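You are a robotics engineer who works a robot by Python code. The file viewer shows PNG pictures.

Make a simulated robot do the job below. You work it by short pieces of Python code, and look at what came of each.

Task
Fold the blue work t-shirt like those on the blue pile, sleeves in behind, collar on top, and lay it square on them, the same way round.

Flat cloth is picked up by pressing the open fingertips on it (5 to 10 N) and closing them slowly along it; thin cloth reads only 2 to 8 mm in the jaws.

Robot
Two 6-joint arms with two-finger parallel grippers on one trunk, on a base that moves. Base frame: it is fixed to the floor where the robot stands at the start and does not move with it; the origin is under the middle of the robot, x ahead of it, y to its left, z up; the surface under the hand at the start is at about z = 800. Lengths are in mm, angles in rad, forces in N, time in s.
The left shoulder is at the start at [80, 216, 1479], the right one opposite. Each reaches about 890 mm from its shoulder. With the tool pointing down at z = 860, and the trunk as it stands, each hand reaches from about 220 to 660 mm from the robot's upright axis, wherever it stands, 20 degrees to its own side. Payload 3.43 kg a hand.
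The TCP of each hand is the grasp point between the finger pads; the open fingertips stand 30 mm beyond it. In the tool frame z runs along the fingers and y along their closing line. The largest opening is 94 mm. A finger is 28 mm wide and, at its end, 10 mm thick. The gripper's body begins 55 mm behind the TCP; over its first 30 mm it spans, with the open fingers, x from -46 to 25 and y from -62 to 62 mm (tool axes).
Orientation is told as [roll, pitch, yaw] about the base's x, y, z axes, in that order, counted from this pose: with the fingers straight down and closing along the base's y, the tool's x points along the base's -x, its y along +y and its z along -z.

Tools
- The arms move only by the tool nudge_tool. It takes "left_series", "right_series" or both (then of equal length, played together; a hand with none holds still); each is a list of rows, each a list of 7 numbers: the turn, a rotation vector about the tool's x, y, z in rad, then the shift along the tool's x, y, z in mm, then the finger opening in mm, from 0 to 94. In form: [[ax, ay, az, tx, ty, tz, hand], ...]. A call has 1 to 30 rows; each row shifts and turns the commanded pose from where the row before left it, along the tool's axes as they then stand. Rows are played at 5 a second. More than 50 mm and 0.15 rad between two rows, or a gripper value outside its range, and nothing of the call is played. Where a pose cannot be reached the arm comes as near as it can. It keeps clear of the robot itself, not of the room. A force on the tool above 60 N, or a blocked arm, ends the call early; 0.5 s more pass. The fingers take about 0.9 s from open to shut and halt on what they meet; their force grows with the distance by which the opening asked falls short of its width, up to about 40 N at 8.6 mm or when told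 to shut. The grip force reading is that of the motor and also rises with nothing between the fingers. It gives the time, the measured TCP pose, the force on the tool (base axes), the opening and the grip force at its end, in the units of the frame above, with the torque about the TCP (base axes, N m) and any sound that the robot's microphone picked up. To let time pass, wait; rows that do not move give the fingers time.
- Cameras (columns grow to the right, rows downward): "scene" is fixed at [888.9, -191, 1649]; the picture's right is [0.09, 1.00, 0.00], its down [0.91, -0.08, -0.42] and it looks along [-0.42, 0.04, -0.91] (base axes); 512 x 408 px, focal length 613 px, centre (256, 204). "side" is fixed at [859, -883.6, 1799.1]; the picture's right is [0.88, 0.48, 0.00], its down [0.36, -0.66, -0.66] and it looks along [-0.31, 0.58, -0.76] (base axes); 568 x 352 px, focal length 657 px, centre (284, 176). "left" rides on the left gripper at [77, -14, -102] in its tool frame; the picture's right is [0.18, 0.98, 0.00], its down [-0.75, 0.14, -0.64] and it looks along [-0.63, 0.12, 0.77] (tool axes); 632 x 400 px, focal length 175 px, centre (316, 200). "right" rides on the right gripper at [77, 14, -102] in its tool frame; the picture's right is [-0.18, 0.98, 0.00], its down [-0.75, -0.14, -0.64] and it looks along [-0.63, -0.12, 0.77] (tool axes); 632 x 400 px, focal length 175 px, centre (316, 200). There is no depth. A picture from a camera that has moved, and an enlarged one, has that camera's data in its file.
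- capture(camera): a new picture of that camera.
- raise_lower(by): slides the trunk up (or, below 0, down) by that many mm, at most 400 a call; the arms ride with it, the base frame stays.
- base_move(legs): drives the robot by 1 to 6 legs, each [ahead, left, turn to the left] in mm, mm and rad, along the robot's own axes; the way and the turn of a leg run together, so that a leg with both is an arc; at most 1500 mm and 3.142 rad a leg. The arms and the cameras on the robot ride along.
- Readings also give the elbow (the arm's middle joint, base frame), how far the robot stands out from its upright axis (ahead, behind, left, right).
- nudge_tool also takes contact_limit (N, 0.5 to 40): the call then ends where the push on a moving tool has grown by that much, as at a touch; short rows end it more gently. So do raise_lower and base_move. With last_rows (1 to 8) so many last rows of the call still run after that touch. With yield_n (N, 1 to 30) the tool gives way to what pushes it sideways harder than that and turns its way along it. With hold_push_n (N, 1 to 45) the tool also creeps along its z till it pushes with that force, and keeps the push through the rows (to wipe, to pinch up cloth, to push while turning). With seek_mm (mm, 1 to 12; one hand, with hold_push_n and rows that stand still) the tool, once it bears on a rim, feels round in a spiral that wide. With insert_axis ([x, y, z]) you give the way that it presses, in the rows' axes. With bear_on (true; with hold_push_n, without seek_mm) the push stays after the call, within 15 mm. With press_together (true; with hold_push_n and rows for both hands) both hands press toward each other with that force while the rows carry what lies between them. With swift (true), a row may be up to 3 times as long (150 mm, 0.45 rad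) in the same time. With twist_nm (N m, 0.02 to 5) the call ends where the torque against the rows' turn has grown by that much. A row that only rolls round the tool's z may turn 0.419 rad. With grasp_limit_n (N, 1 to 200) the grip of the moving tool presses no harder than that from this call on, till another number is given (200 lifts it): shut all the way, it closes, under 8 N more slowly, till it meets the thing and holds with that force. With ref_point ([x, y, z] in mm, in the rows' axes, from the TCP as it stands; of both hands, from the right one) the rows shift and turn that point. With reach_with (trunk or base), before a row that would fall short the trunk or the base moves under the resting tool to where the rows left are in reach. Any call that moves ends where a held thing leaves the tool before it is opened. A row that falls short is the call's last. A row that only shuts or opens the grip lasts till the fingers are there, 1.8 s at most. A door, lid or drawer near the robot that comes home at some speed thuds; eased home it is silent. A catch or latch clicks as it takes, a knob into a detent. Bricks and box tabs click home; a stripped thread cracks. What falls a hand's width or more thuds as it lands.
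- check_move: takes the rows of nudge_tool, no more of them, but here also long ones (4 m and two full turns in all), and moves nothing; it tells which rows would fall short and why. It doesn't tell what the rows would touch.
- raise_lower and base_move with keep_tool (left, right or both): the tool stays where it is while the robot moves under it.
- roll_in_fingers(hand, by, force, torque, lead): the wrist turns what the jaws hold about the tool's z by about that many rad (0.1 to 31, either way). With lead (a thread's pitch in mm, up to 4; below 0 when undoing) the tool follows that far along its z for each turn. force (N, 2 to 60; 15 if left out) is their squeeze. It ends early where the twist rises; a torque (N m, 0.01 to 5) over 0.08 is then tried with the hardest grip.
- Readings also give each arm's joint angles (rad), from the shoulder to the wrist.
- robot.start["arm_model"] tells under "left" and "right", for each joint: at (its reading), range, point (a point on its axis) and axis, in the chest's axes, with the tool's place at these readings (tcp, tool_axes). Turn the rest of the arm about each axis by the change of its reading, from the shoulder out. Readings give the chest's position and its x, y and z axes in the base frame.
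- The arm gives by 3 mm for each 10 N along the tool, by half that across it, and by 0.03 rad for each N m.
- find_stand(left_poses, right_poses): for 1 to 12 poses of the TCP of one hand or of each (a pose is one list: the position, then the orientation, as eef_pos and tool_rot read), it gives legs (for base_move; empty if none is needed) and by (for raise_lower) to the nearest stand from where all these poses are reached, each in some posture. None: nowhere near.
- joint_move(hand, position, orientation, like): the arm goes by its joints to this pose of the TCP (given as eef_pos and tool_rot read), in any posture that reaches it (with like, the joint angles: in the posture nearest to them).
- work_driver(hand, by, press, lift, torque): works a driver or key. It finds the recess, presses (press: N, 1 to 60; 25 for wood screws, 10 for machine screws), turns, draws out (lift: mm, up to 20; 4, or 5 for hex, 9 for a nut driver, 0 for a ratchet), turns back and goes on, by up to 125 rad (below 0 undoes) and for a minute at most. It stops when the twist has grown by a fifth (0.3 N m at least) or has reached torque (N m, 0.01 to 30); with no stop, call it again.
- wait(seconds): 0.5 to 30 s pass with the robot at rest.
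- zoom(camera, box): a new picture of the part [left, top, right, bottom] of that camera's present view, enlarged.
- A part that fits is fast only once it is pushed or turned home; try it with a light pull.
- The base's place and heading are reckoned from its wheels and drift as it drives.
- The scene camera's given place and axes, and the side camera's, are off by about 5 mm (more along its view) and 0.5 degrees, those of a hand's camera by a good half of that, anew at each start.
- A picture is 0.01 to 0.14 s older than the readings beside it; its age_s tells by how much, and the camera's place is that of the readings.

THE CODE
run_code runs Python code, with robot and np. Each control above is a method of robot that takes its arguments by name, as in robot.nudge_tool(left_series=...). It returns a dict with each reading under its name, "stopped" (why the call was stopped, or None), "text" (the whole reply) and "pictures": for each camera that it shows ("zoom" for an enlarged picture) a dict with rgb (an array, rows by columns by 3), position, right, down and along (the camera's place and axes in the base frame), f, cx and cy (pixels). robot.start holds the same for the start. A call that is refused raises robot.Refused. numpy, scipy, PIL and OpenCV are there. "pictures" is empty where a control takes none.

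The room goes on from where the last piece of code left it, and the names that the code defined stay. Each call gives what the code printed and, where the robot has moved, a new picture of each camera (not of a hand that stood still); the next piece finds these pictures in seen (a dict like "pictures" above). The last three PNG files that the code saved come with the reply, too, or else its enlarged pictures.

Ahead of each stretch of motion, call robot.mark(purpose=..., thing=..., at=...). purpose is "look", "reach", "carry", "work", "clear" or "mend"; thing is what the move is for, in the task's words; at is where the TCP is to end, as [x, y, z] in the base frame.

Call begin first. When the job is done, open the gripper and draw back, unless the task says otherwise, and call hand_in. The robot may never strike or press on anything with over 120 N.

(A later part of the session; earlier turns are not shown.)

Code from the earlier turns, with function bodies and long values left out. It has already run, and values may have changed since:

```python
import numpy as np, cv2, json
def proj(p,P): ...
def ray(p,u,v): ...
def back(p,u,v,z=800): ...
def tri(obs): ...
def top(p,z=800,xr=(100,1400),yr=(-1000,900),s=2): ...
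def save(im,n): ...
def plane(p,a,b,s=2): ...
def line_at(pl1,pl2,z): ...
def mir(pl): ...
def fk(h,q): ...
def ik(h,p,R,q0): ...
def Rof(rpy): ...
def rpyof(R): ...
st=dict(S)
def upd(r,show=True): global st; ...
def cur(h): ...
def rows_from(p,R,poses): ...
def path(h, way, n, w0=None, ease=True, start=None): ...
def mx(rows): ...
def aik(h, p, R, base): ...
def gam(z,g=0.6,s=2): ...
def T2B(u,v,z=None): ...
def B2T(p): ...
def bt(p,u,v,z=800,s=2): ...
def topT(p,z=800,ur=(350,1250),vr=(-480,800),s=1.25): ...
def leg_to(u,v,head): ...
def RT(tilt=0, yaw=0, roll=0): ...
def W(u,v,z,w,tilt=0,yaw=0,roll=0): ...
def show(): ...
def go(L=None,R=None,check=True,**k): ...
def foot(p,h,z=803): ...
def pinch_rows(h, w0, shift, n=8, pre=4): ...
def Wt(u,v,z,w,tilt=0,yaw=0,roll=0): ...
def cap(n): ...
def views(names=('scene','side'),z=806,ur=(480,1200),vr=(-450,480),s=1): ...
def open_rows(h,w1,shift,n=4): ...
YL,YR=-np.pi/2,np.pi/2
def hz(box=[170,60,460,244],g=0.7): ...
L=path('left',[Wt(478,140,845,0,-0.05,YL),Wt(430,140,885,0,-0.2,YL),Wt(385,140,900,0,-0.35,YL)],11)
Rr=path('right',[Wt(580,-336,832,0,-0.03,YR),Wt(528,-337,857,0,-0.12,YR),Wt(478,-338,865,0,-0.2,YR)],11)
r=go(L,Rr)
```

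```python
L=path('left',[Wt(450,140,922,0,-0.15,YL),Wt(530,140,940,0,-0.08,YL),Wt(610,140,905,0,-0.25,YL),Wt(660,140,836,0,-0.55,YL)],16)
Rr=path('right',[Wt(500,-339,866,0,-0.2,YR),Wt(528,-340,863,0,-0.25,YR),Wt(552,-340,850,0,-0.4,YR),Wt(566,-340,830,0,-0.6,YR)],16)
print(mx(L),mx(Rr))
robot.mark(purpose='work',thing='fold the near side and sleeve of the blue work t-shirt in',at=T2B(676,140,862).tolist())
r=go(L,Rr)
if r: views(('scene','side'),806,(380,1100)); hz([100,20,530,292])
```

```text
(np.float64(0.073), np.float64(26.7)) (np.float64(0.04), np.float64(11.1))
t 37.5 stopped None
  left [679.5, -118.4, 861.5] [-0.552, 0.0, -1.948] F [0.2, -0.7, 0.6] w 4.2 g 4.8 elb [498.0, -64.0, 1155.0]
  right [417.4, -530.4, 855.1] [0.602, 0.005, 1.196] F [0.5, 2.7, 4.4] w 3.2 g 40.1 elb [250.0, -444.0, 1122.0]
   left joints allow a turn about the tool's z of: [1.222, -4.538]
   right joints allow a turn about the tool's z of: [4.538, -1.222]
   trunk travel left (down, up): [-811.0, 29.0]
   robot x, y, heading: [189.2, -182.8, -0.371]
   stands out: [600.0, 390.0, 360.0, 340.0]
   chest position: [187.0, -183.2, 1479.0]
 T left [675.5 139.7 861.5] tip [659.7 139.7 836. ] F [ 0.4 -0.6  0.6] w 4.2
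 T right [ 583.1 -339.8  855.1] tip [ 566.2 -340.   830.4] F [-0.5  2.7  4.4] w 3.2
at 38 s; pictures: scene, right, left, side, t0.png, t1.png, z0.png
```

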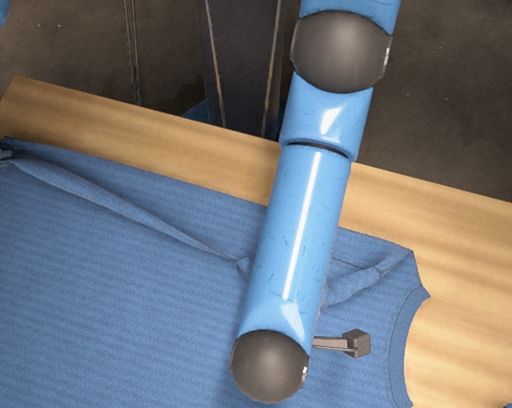

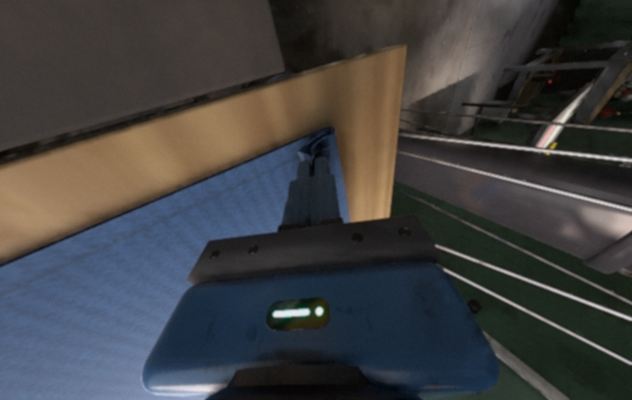

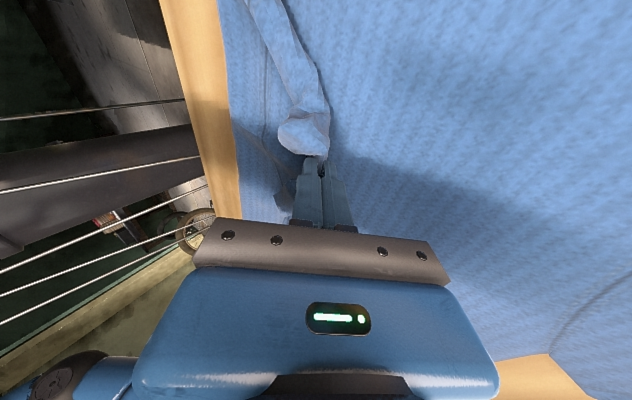

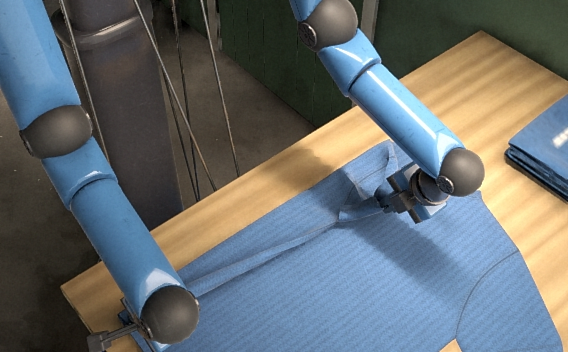

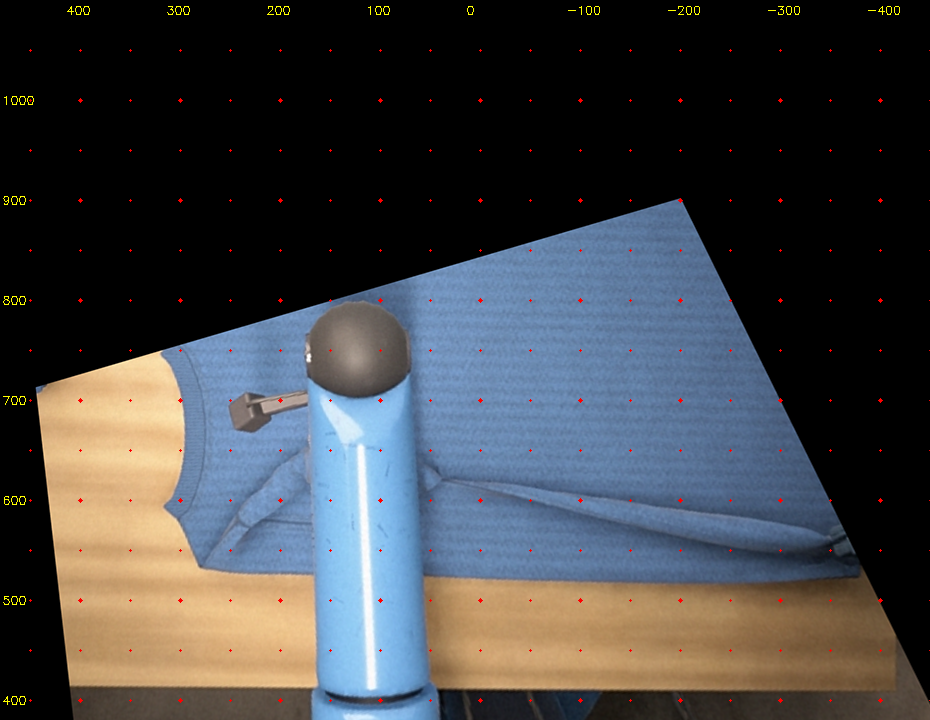

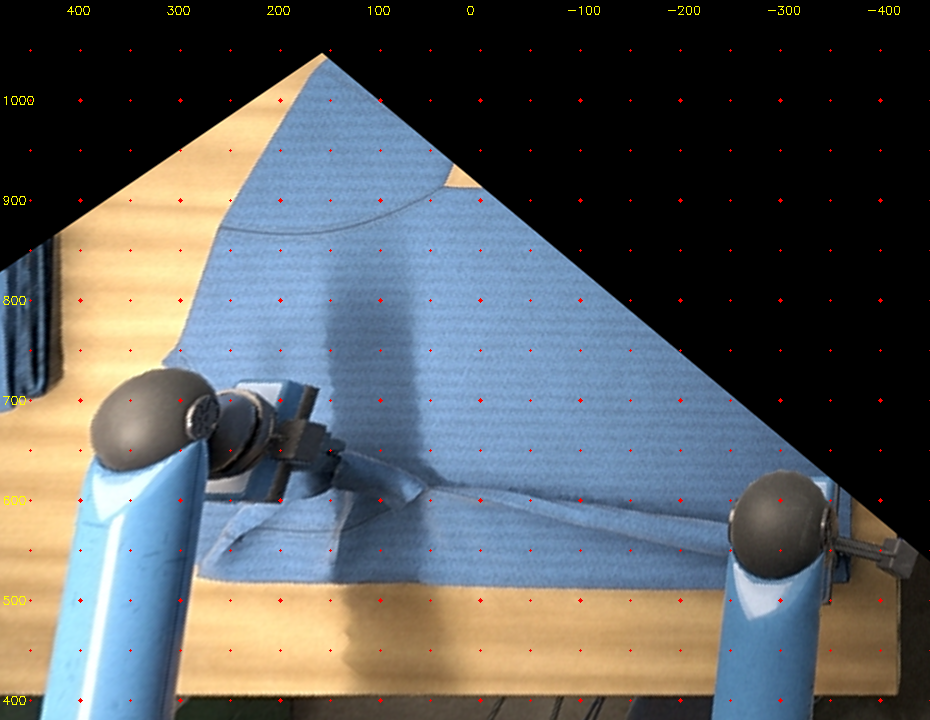

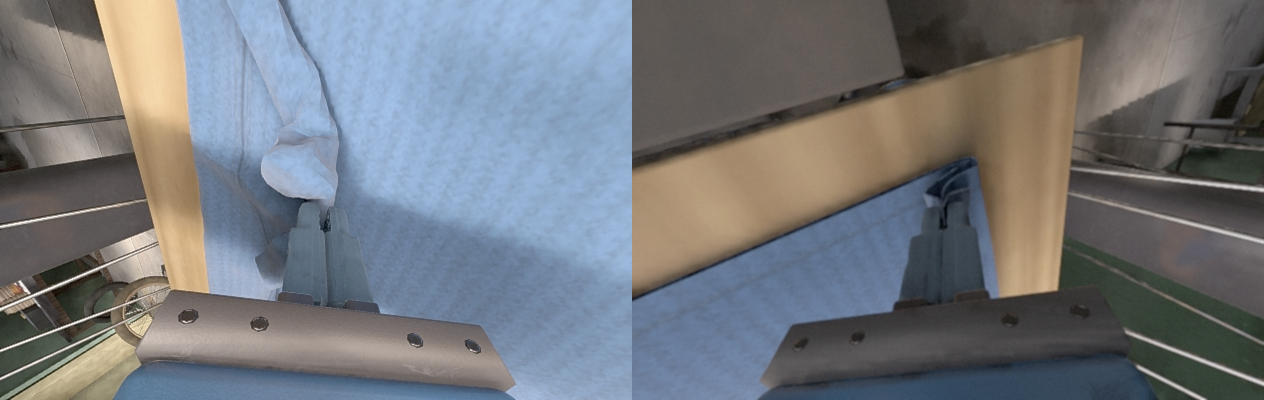

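```python
L=path('left',[Wt(666,140,834,0,-0.55,YL)],1,ease=False);Rr=path('right',[Wt(576,-340,828,0,-0.6,YR)],1,ease=False)
L+=path('left',[Wt(672,140,834,30,-0.55,YL),Wt(690,140,836,40,-0.5,YL)],5,w0=20,start=Wt(666,140,834,0,-0.55,YL)[:2],ease=False)
Rr+=path('right',[Wt(582,-340,829,30,-0.6,YR),Wt(600,-340,831,40,-0.55,YR)],5,w0=20,start=Wt(576,-340,828,0,-0.6,YR)[:2],ease=False)
robot.mark(purpose='clear',thing='near side of the blue work t-shirt',at=T2B(704,140,862).tolist())
r=go(L,Rr)
if r: views(('scene','side'),806,(380,1100)); hz([100,20,530,292])
```

```text
t 39.7 stopped None
  left [706.1, -129.4, 862.1] [-0.499, 0.002, -1.948] F [0.4, 0.3, 0.0] w 40.6 g 0.1 elb [518.0, -72.0, 1167.0]
  right [447.5, -542.5, 856.7] [0.548, -0.002, 1.196] F [1.9, 1.2, 2.9] w 40.0 g 0.0 elb [270.0, -453.0, 1128.0]
   left joints allow a turn about the tool's z of: [1.396, -4.538]
   right joints allow a turn about the tool's z of: [4.538, -1.222]
   trunk travel left (down, up): [-811.0, 29.0]
   robot x, y, heading: [189.1, -182.8, -0.371]
   stands out: [620.0, 390.0, 360.0, 340.0]
   chest position: [187.0, -183.2, 1479.0]
 T left [704.2 139.2 862.1] tip [689.9 139.3 835.8] F [0.3 0.4 0. ] w 40.6
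 T right [ 615.6 -340.   856.7] tip [ 600.  -340.   831.1] F [1.3 1.8 2.9] w 40.0
at 40 s; pictures: scene, right, left, side, t0.png, t1.png, z0.png
```

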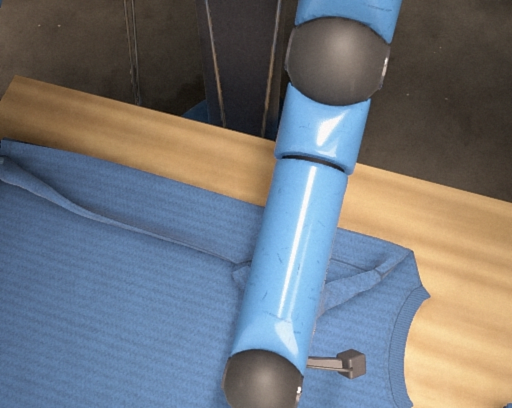

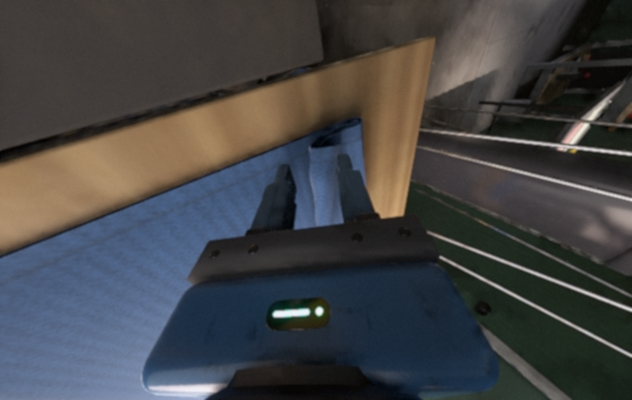

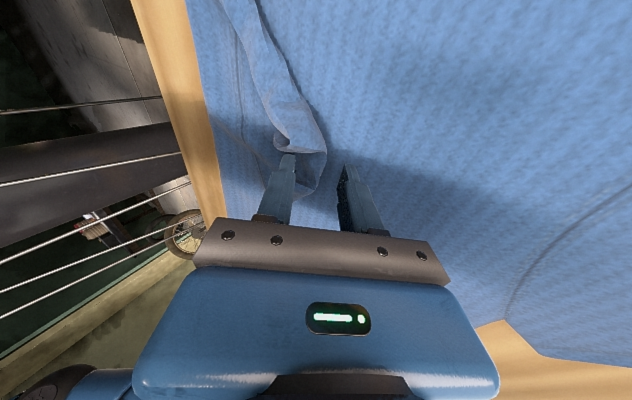

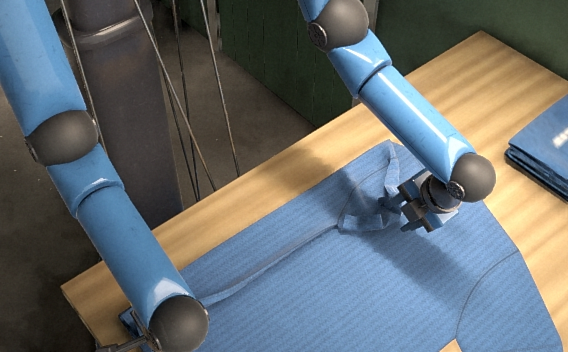

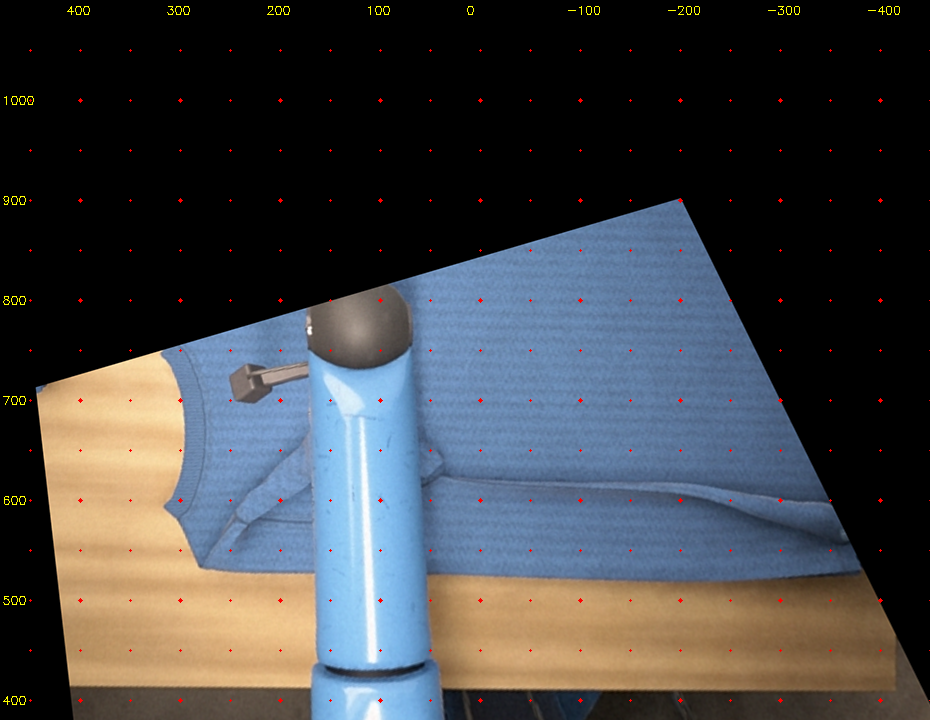

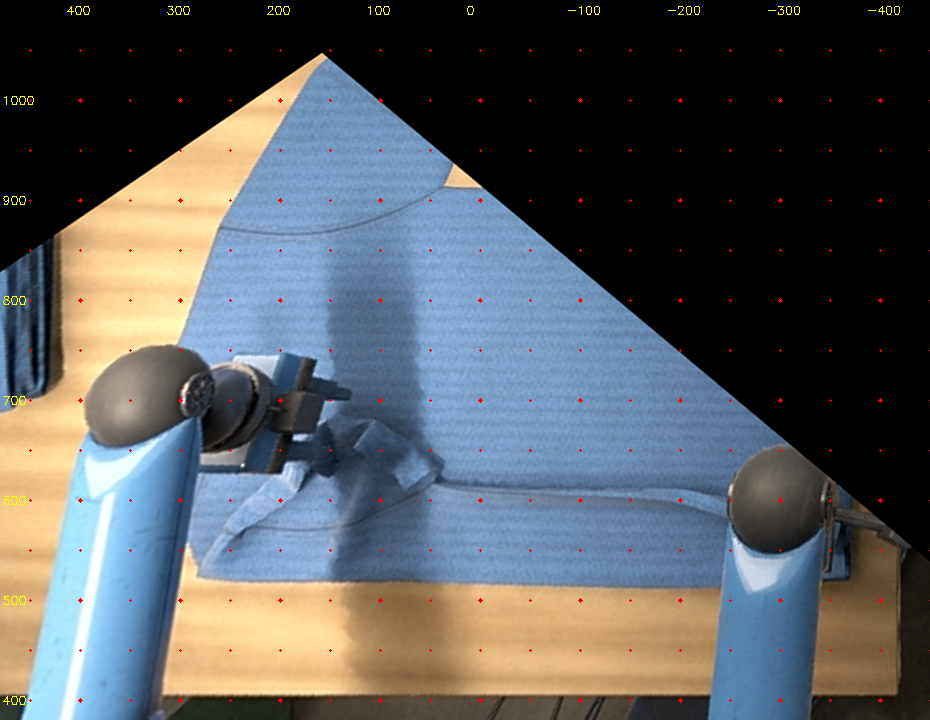

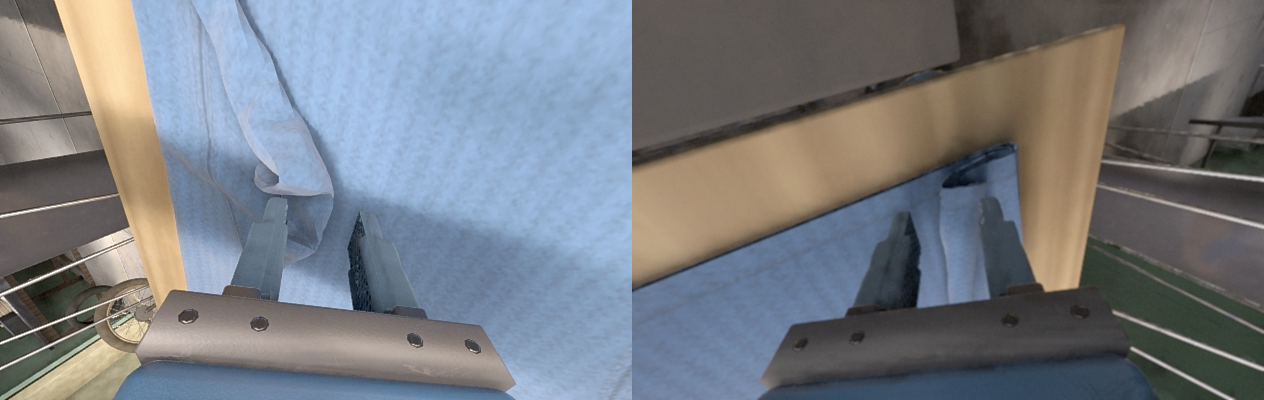

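```python
a=robot.zoom(camera='side',box=[320,135,450,250])['pictures']['zoom'];save(gam(a,0.9),'z0.png')
b=robot.zoom(camera='left',box=[220,50,400,230])['pictures']['zoom'];save(gam(b,1.0),'z1.png')
c=robot.zoom(camera='right',box=[260,100,400,230])['pictures']['zoom'];save(gam(c,0.7),'z2.png')
```

```text
at 40 s; pictures: z0.png, z1.png, z2.png
```

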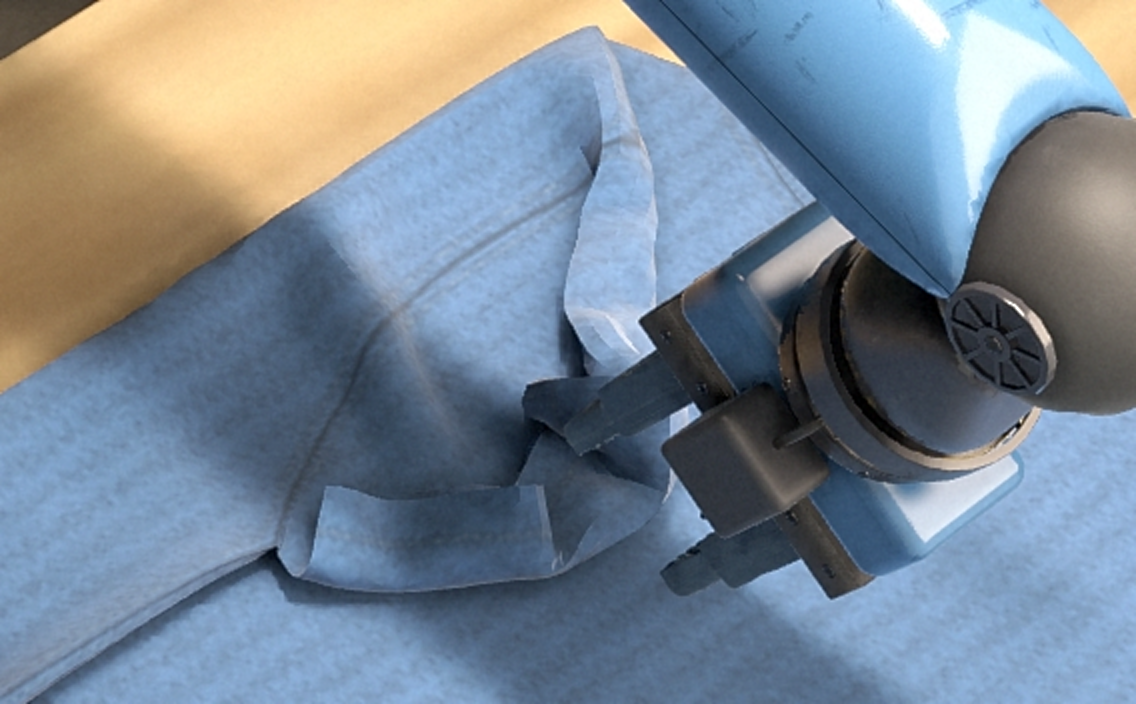

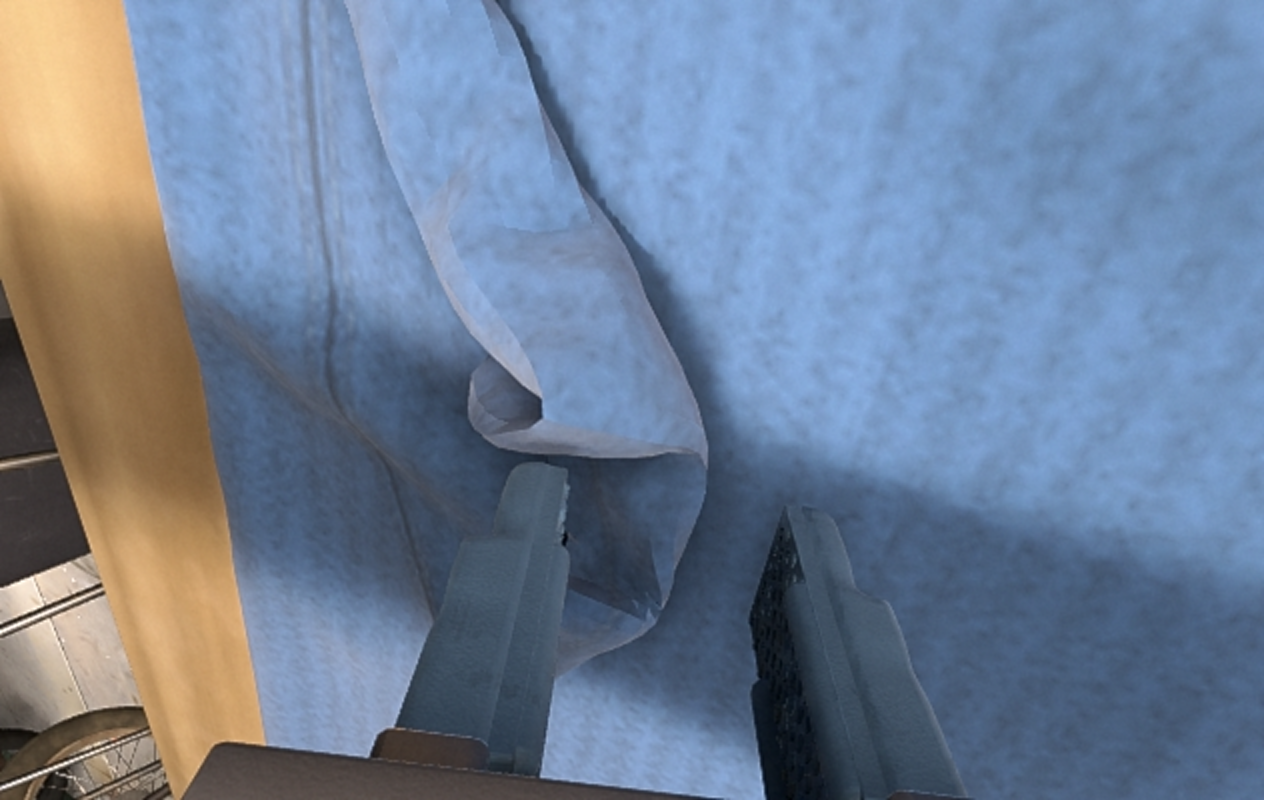

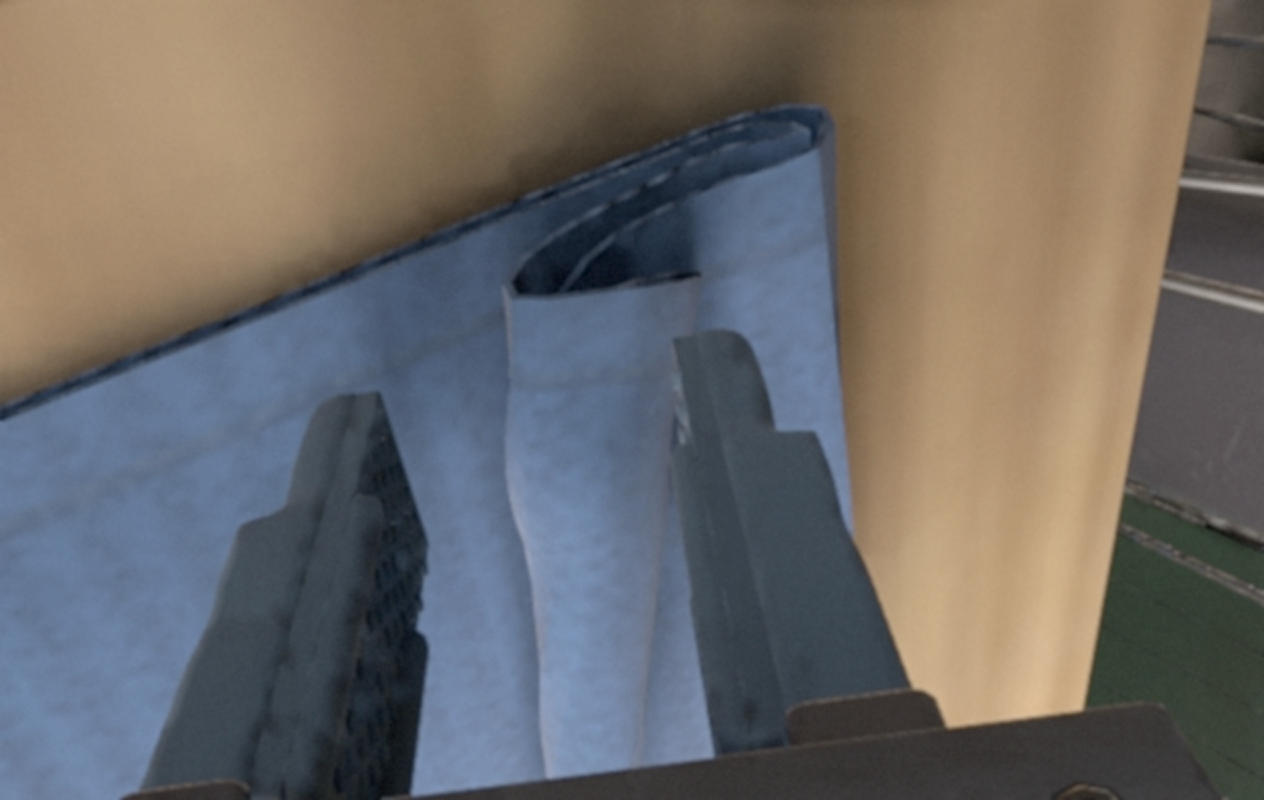

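```python
L=path('left',[Wt(665,139,858,30,-0.3,YL),Wt(608,136,850,0,0.05,YL),Wt(596,135,817,0,0.15,YL),Wt(680,135,815,0,0.15,YL),Wt(765,138,813,0,0.1,YL)],22,w0=40,ease=False)
Rr=path('right',[Wt(585,-339,852,30,-0.32,YR),Wt(545,-338,846,0,0.05,YR),Wt(538,-338,818,0,0.15,YR),Wt(600,-338,815,0,0.15,YR),Wt(690,-338,813,0,0.1,YR)],22,w0=40,ease=False)
for rows in (L,Rr):
    for x in rows:
        if x[6]<14: x[6]=0.
print(mx(L),mx(Rr))
robot.mark(purpose='work',thing='smooth the folded near side of the blue work t-shirt',at=T2B(762,138,843).tolist())
r=go(L,Rr)
if r: views(('scene','side'),806,(380,1100))
```

```text
(np.float64(0.056), np.float64(22.2)) (np.float64(0.055), np.float64(21.4))
t 44.9 stopped None
  left [759.3, -151.6, 842.7] [0.1, -0.009, -1.943] F [0.0, 0.3, -0.3] w 0.0 g 31.0 elb [448.0, -47.0, 1133.0]
  right [513.8, -566.8, 843.3] [-0.105, 0.002, 1.19] F [0.0, -1.3, 1.7] w 0.0 g 31.5 elb [212.0, -426.0, 1116.0]
   left joints allow a turn about the tool's z of: [1.222, -4.538]
   right joints allow a turn about the tool's z of: [4.538, -1.222]
   trunk travel left (down, up): [-811.0, 29.0]
   robot x, y, heading: [189.2, -182.8, -0.371]
   stands out: [560.0, 390.0, 360.0, 340.0]
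   chest position: [186.6, -183.0, 1479.0]
 T left [761.9 138.1 842.7] tip [764.9 137.9 812.9] F [-0.1  0.3 -0.3] w 0.0
 T right [ 686.2 -338.3  843.3] tip [ 689.3 -338.3  813.5] F [ 0.5 -1.2  1.7] w 0.0
at 45 s; pictures: scene, right, left, side, t0.png, t1.png
```

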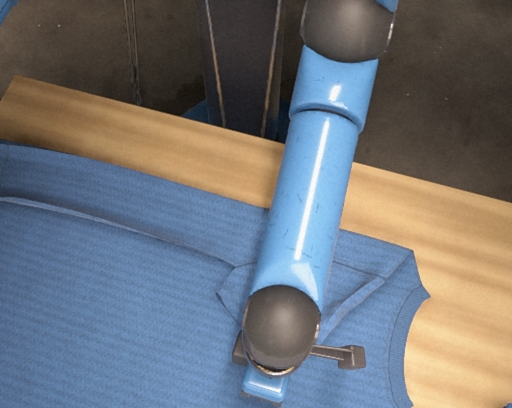

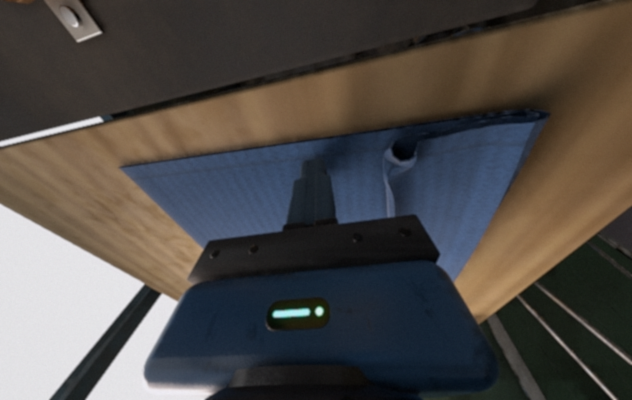

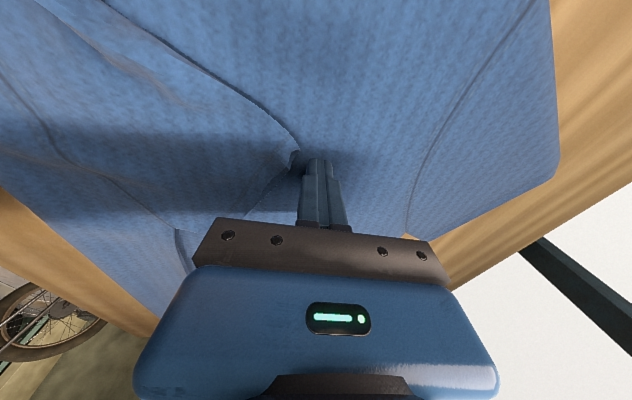

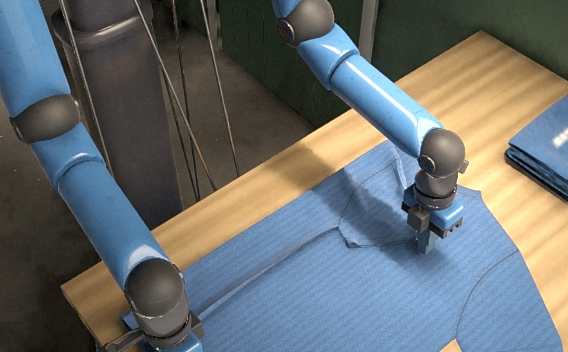

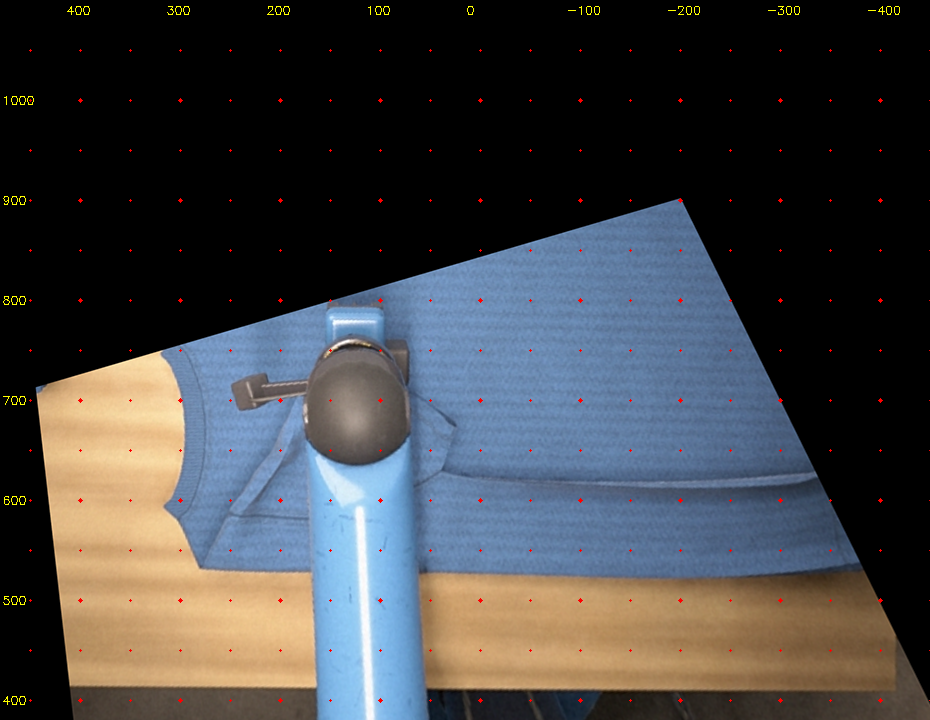

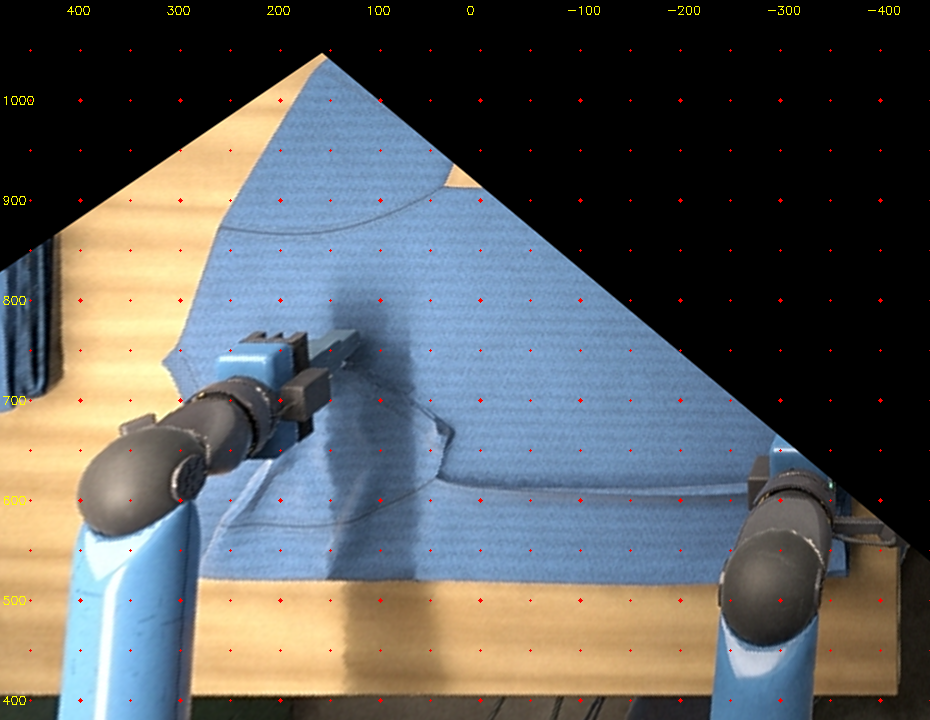

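```python
save(topT(seen['left'],803,(650,1100),(-100,380),0.6),'t0.png');save(topT(seen['right'],803,(480,1000),(-450,50),0.6),'t1.png')
c=robot.zoom(camera='right',box=[340,80,580,230])['pictures']['zoom'];save(gam(c,0.7),'z2.png')
def basenow(z=None):
    x,y,h=st['robot x, y, heading'];c=st['chest position'];return (c[0],c[1],h,z or c[2])
def tst(h,w,z,base=None):
    b=basenow(z) if base is None else base
    r=aik(h,w[0],w[1],b);return ' '.join(f'{k}={v}' for k,v in r.items())
for z in (1180,1220,1260):
    print(z)
    for h,w in [('left',Wt(990,130,803,0,0,YL)),('left',Wt(985,130,830,0,0,YL)),('left',Wt(900,130,915,0,0.4,YL)),('left',Wt(800,130,950,0,0.8,YL)),('left',Wt(660,130,835,0,0.9,YL)),('right',Wt(878,-338,803,0,0,YR)),('right',Wt(875,-338,830,0,0,YR)),('right',Wt(800,-338,865,0,0.6,YR)),('right',Wt(755,-338,830,0,0.9,YR))]:
        print('  ',h,B2T(w[0]).round(),tst(h,w,z))
```

```text
1180
   left [990. 130. 833.] ok=False D=686
   left [985. 130. 860.] ok=True D=676 q1=0.02 q2=1.15 q4=0.53 q6=1.68 ez=1066
   left [888. 130. 943.] ok=False D=492 q1=0.03 q2=0.66 q4=1.76 q6=2.02 ez=917
   left [778. 130. 971.] ok=True D=319 q1=0.04 q2=0.29 q4=2.4 q6=1.89 ez=844
   left [637. 130. 854.] ok=False D=254 q1=0.09 q2=-0.47 q4=2.61 q6=1.25 ez=839
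   right [ 878. -338.  833.] ok=False D=575 q1=-0.04 q2=0.69 q4=1.37 q6=2.05 ez=923
   right [ 875. -338.  860.] ok=False D=566 q1=-0.04 q2=0.71 q4=1.42 q6=2.12 ez=929
   right [ 783. -338.  890.] ok=True D=367 q1=-0.07 q2=0.23 q4=2.23 q6=1.86 ez=835
   right [ 732. -338.  849.] ok=True D=323 q1=-0.09 q2=-0.18 q4=2.38 q6=1.31 ez=817
1220
   left [990. 130. 833.] ok=False D=695
   left [985. 130. 860.] ok=True D=684 q1=0.02 q2=1.21 q4=0.28 q6=1.49 ez=1127
   left [888. 130. 943.] ok=True D=497 q1=0.03 q2=0.59 q4=1.74 q6=1.93 ez=940
   left [778. 130. 971.] ok=True D=330 q1=0.04 q2=0.19 q4=2.36 q6=1.75 ez=871
   left [637. 130. 854.] ok=True D=286 q1=0.09 q2=-0.52 q4=2.51 q6=1.09 ez=887
   right [ 878. -338.  833.] ok=True D=586 q1=-0.04 q2=0.65 q4=1.31 q6=1.95 ez=953
   right [ 875. -338.  860.] ok=False D=575 q1=-0.04 q2=0.66 q4=1.37 q6=2.03 ez=957
   right [ 783. -338.  890.] ok=True D=382 q1=-0.07 q2=0.15 q4=2.18 q6=1.73 ez=867
   right [ 732. -338.  849.] ok=True D=350 q1=-0.09 q2=-0.23 q4=2.29 q6=1.16 ez=859
1260
   left [990. 130. 833.] ok=False D=707
   left [985. 130. 860.] ok=False D=694
   left [888. 130. 943.] ok=True D=506 q1=0.03 q2=0.53 q4=1.7 q6=1.83 ez=966
   left [778. 130. 971.] ok=True D=345 q1=0.04 q2=0.1 q4=2.31 q6=1.61 ez=903
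   left [637. 130. 854.] ok=True D=320 q1=0.09 q2=-0.55 q4=2.39 q6=0.94 ez=932
   right [ 878. -338.  833.] ok=True D=599 q1=-0.04 q2=0.62 q4=1.23 q6=1.85 ez=987
   right [ 875. -338.  860.] ok=True D=587 q1=-0.04 q2=0.63 q4=1.3 q6=1.93 ez=989
   right [ 783. -338.  890.] ok=True D=401 q1=-0.07 q2=0.08 q4=2.11 q6=1.6 ez=902
   right [ 732. -338.  849.] ok=True D=379 q1=-0.09 q2=-0.27 q4=2.19 q6=1.03 ez=901
at 45 s; pictures: t0.png, t1.png, z2.png
```

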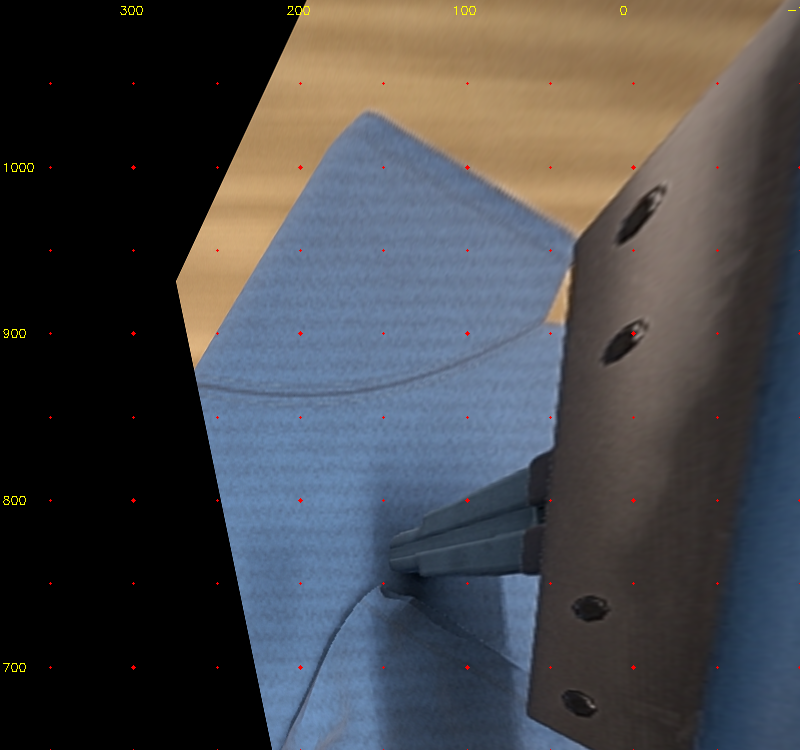

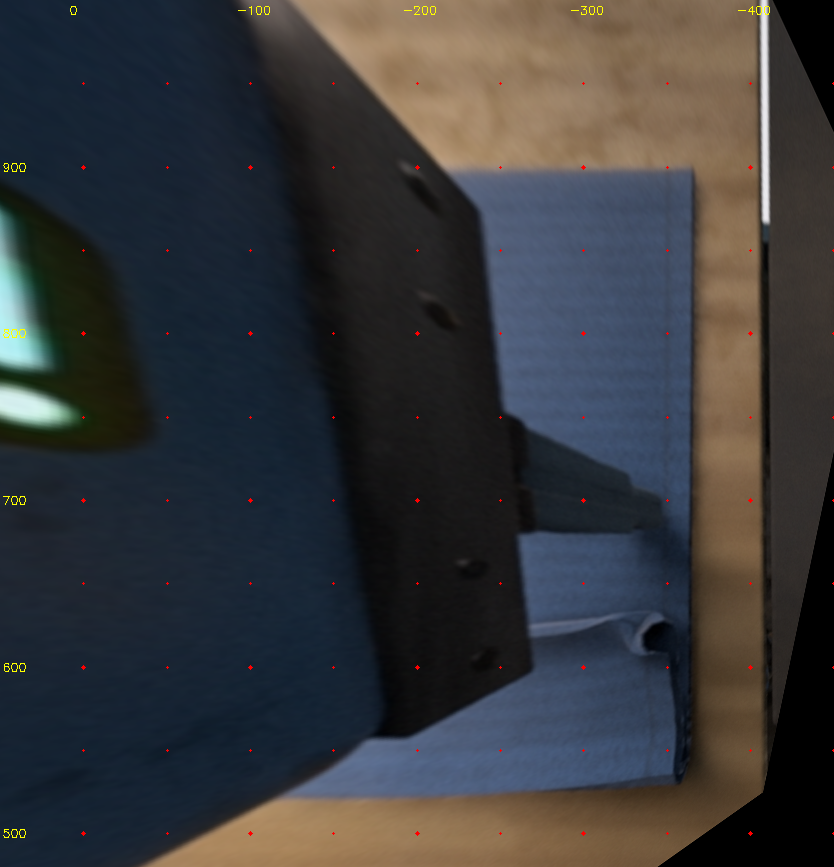

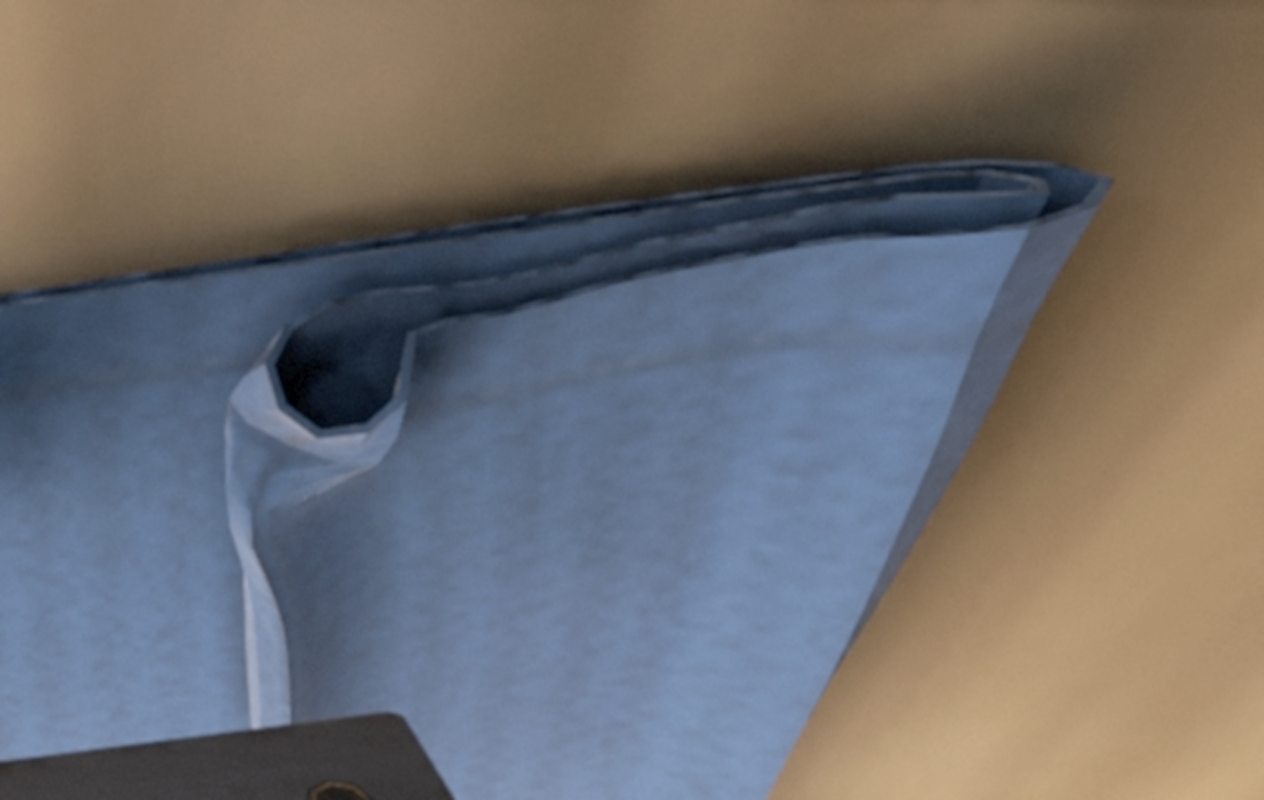

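```python
L=path('left',[Wt(830,134,870,30,0.15,YL),Wt(925,128,975,42,0.1,YL),Wt(967,125,1066,42,0,YL)],10,w0=14)
Rr=path('right',[Wt(760,-340,870,30,0.15,YR),Wt(840,-342,975,42,0.1,YR),Wt(871,-343,1066,42,0.05,YR)],10,w0=14)
print(mx(L),mx(Rr))
robot.mark(purpose='reach',thing='far sleeve and far hem corner of the blue work t-shirt',at=T2B(967,125,856).tolist())
r=go(L,Rr)
if r:
    P4={n:cap(n) for n in('left','right','scene')}
    upd(robot.raise_lower(by=-240));show()
    save(topT(cap('left'),803,(750,1100),(-50,330),0.5),'t0.png');save(topT(cap('right'),803,(680,1000),(-450,-100),0.5),'t1.png');save(topT(P4['scene'],806,(380,1100),(-450,480),1),'t2.png')
```

```text
(np.float64(0.034), np.float64(41.5)) (np.float64(0.017), np.float64(40.4))
t 47.9 stopped None
  left [944.2, -241.0, 1095.7] [0.0, 0.005, -1.951] F [-0.5, -0.5, -0.5] w 43.0 g 0.1 elb [645.0, -128.0, 1319.0]
  right [684.4, -639.1, 1094.0] [-0.047, 0.0, 1.197] F [0.1, 1.5, 0.7] w 42.8 g 0.1 elb [398.0, -510.0, 1201.0]
   left joints allow a turn about the tool's z of: [1.396, -4.538]
   right joints allow a turn about the tool's z of: [4.538, -1.396]
   trunk travel left (down, up): [-811.0, 29.0]
   robot x, y, heading: [189.1, -182.8, -0.371]
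   stands out: [780.0, 390.0, 360.0, 350.0]
   chest position: [187.2, -183.2, 1479.0]
 T left [ 966.7  122.9 1095.7] tip [ 966.7  123.1 1065.7] F [-0.3 -0.6 -0.5] w 43.0
 T right [ 871.4 -342.8 1094. ] tip [ 872.8 -342.8 1064. ] F [-0.5  1.4  0.7] w 42.8
t 51.5 stopped None
  left [944.4, -240.2, 856.1] [0.002, 0.005, -1.951] F [0.6, 0.0, -0.4] w 43.0 g 0.0 elb [645.0, -128.0, 1079.0]
  right [684.4, -639.7, 854.8] [-0.047, 0.0, 1.197] F [-0.3, -1.5, 5.0] w 42.8 g 0.1 elb [398.0, -511.0, 962.0]
   trunk travel left (down, up): [-571.0, 269.0]
   robot x, y, heading: [189.1, -182.8, -0.371]
   stands out: [780.0, 390.0, 360.0, 350.0]
   chest position: [186.8, -183.2, 1239.3]
 T left [966.6 123.7 856.1] tip [966.6 123.9 826.1] F [ 0.6  0.2 -0.4] w 43.0
 T right [ 871.6 -343.4  854.8] tip [ 873.  -343.3  824.8] F [ 0.3 -1.5  5. ] w 42.8
at 51 s; pictures: scene, right, left, side, t0.png, t1.png, t2.png
```

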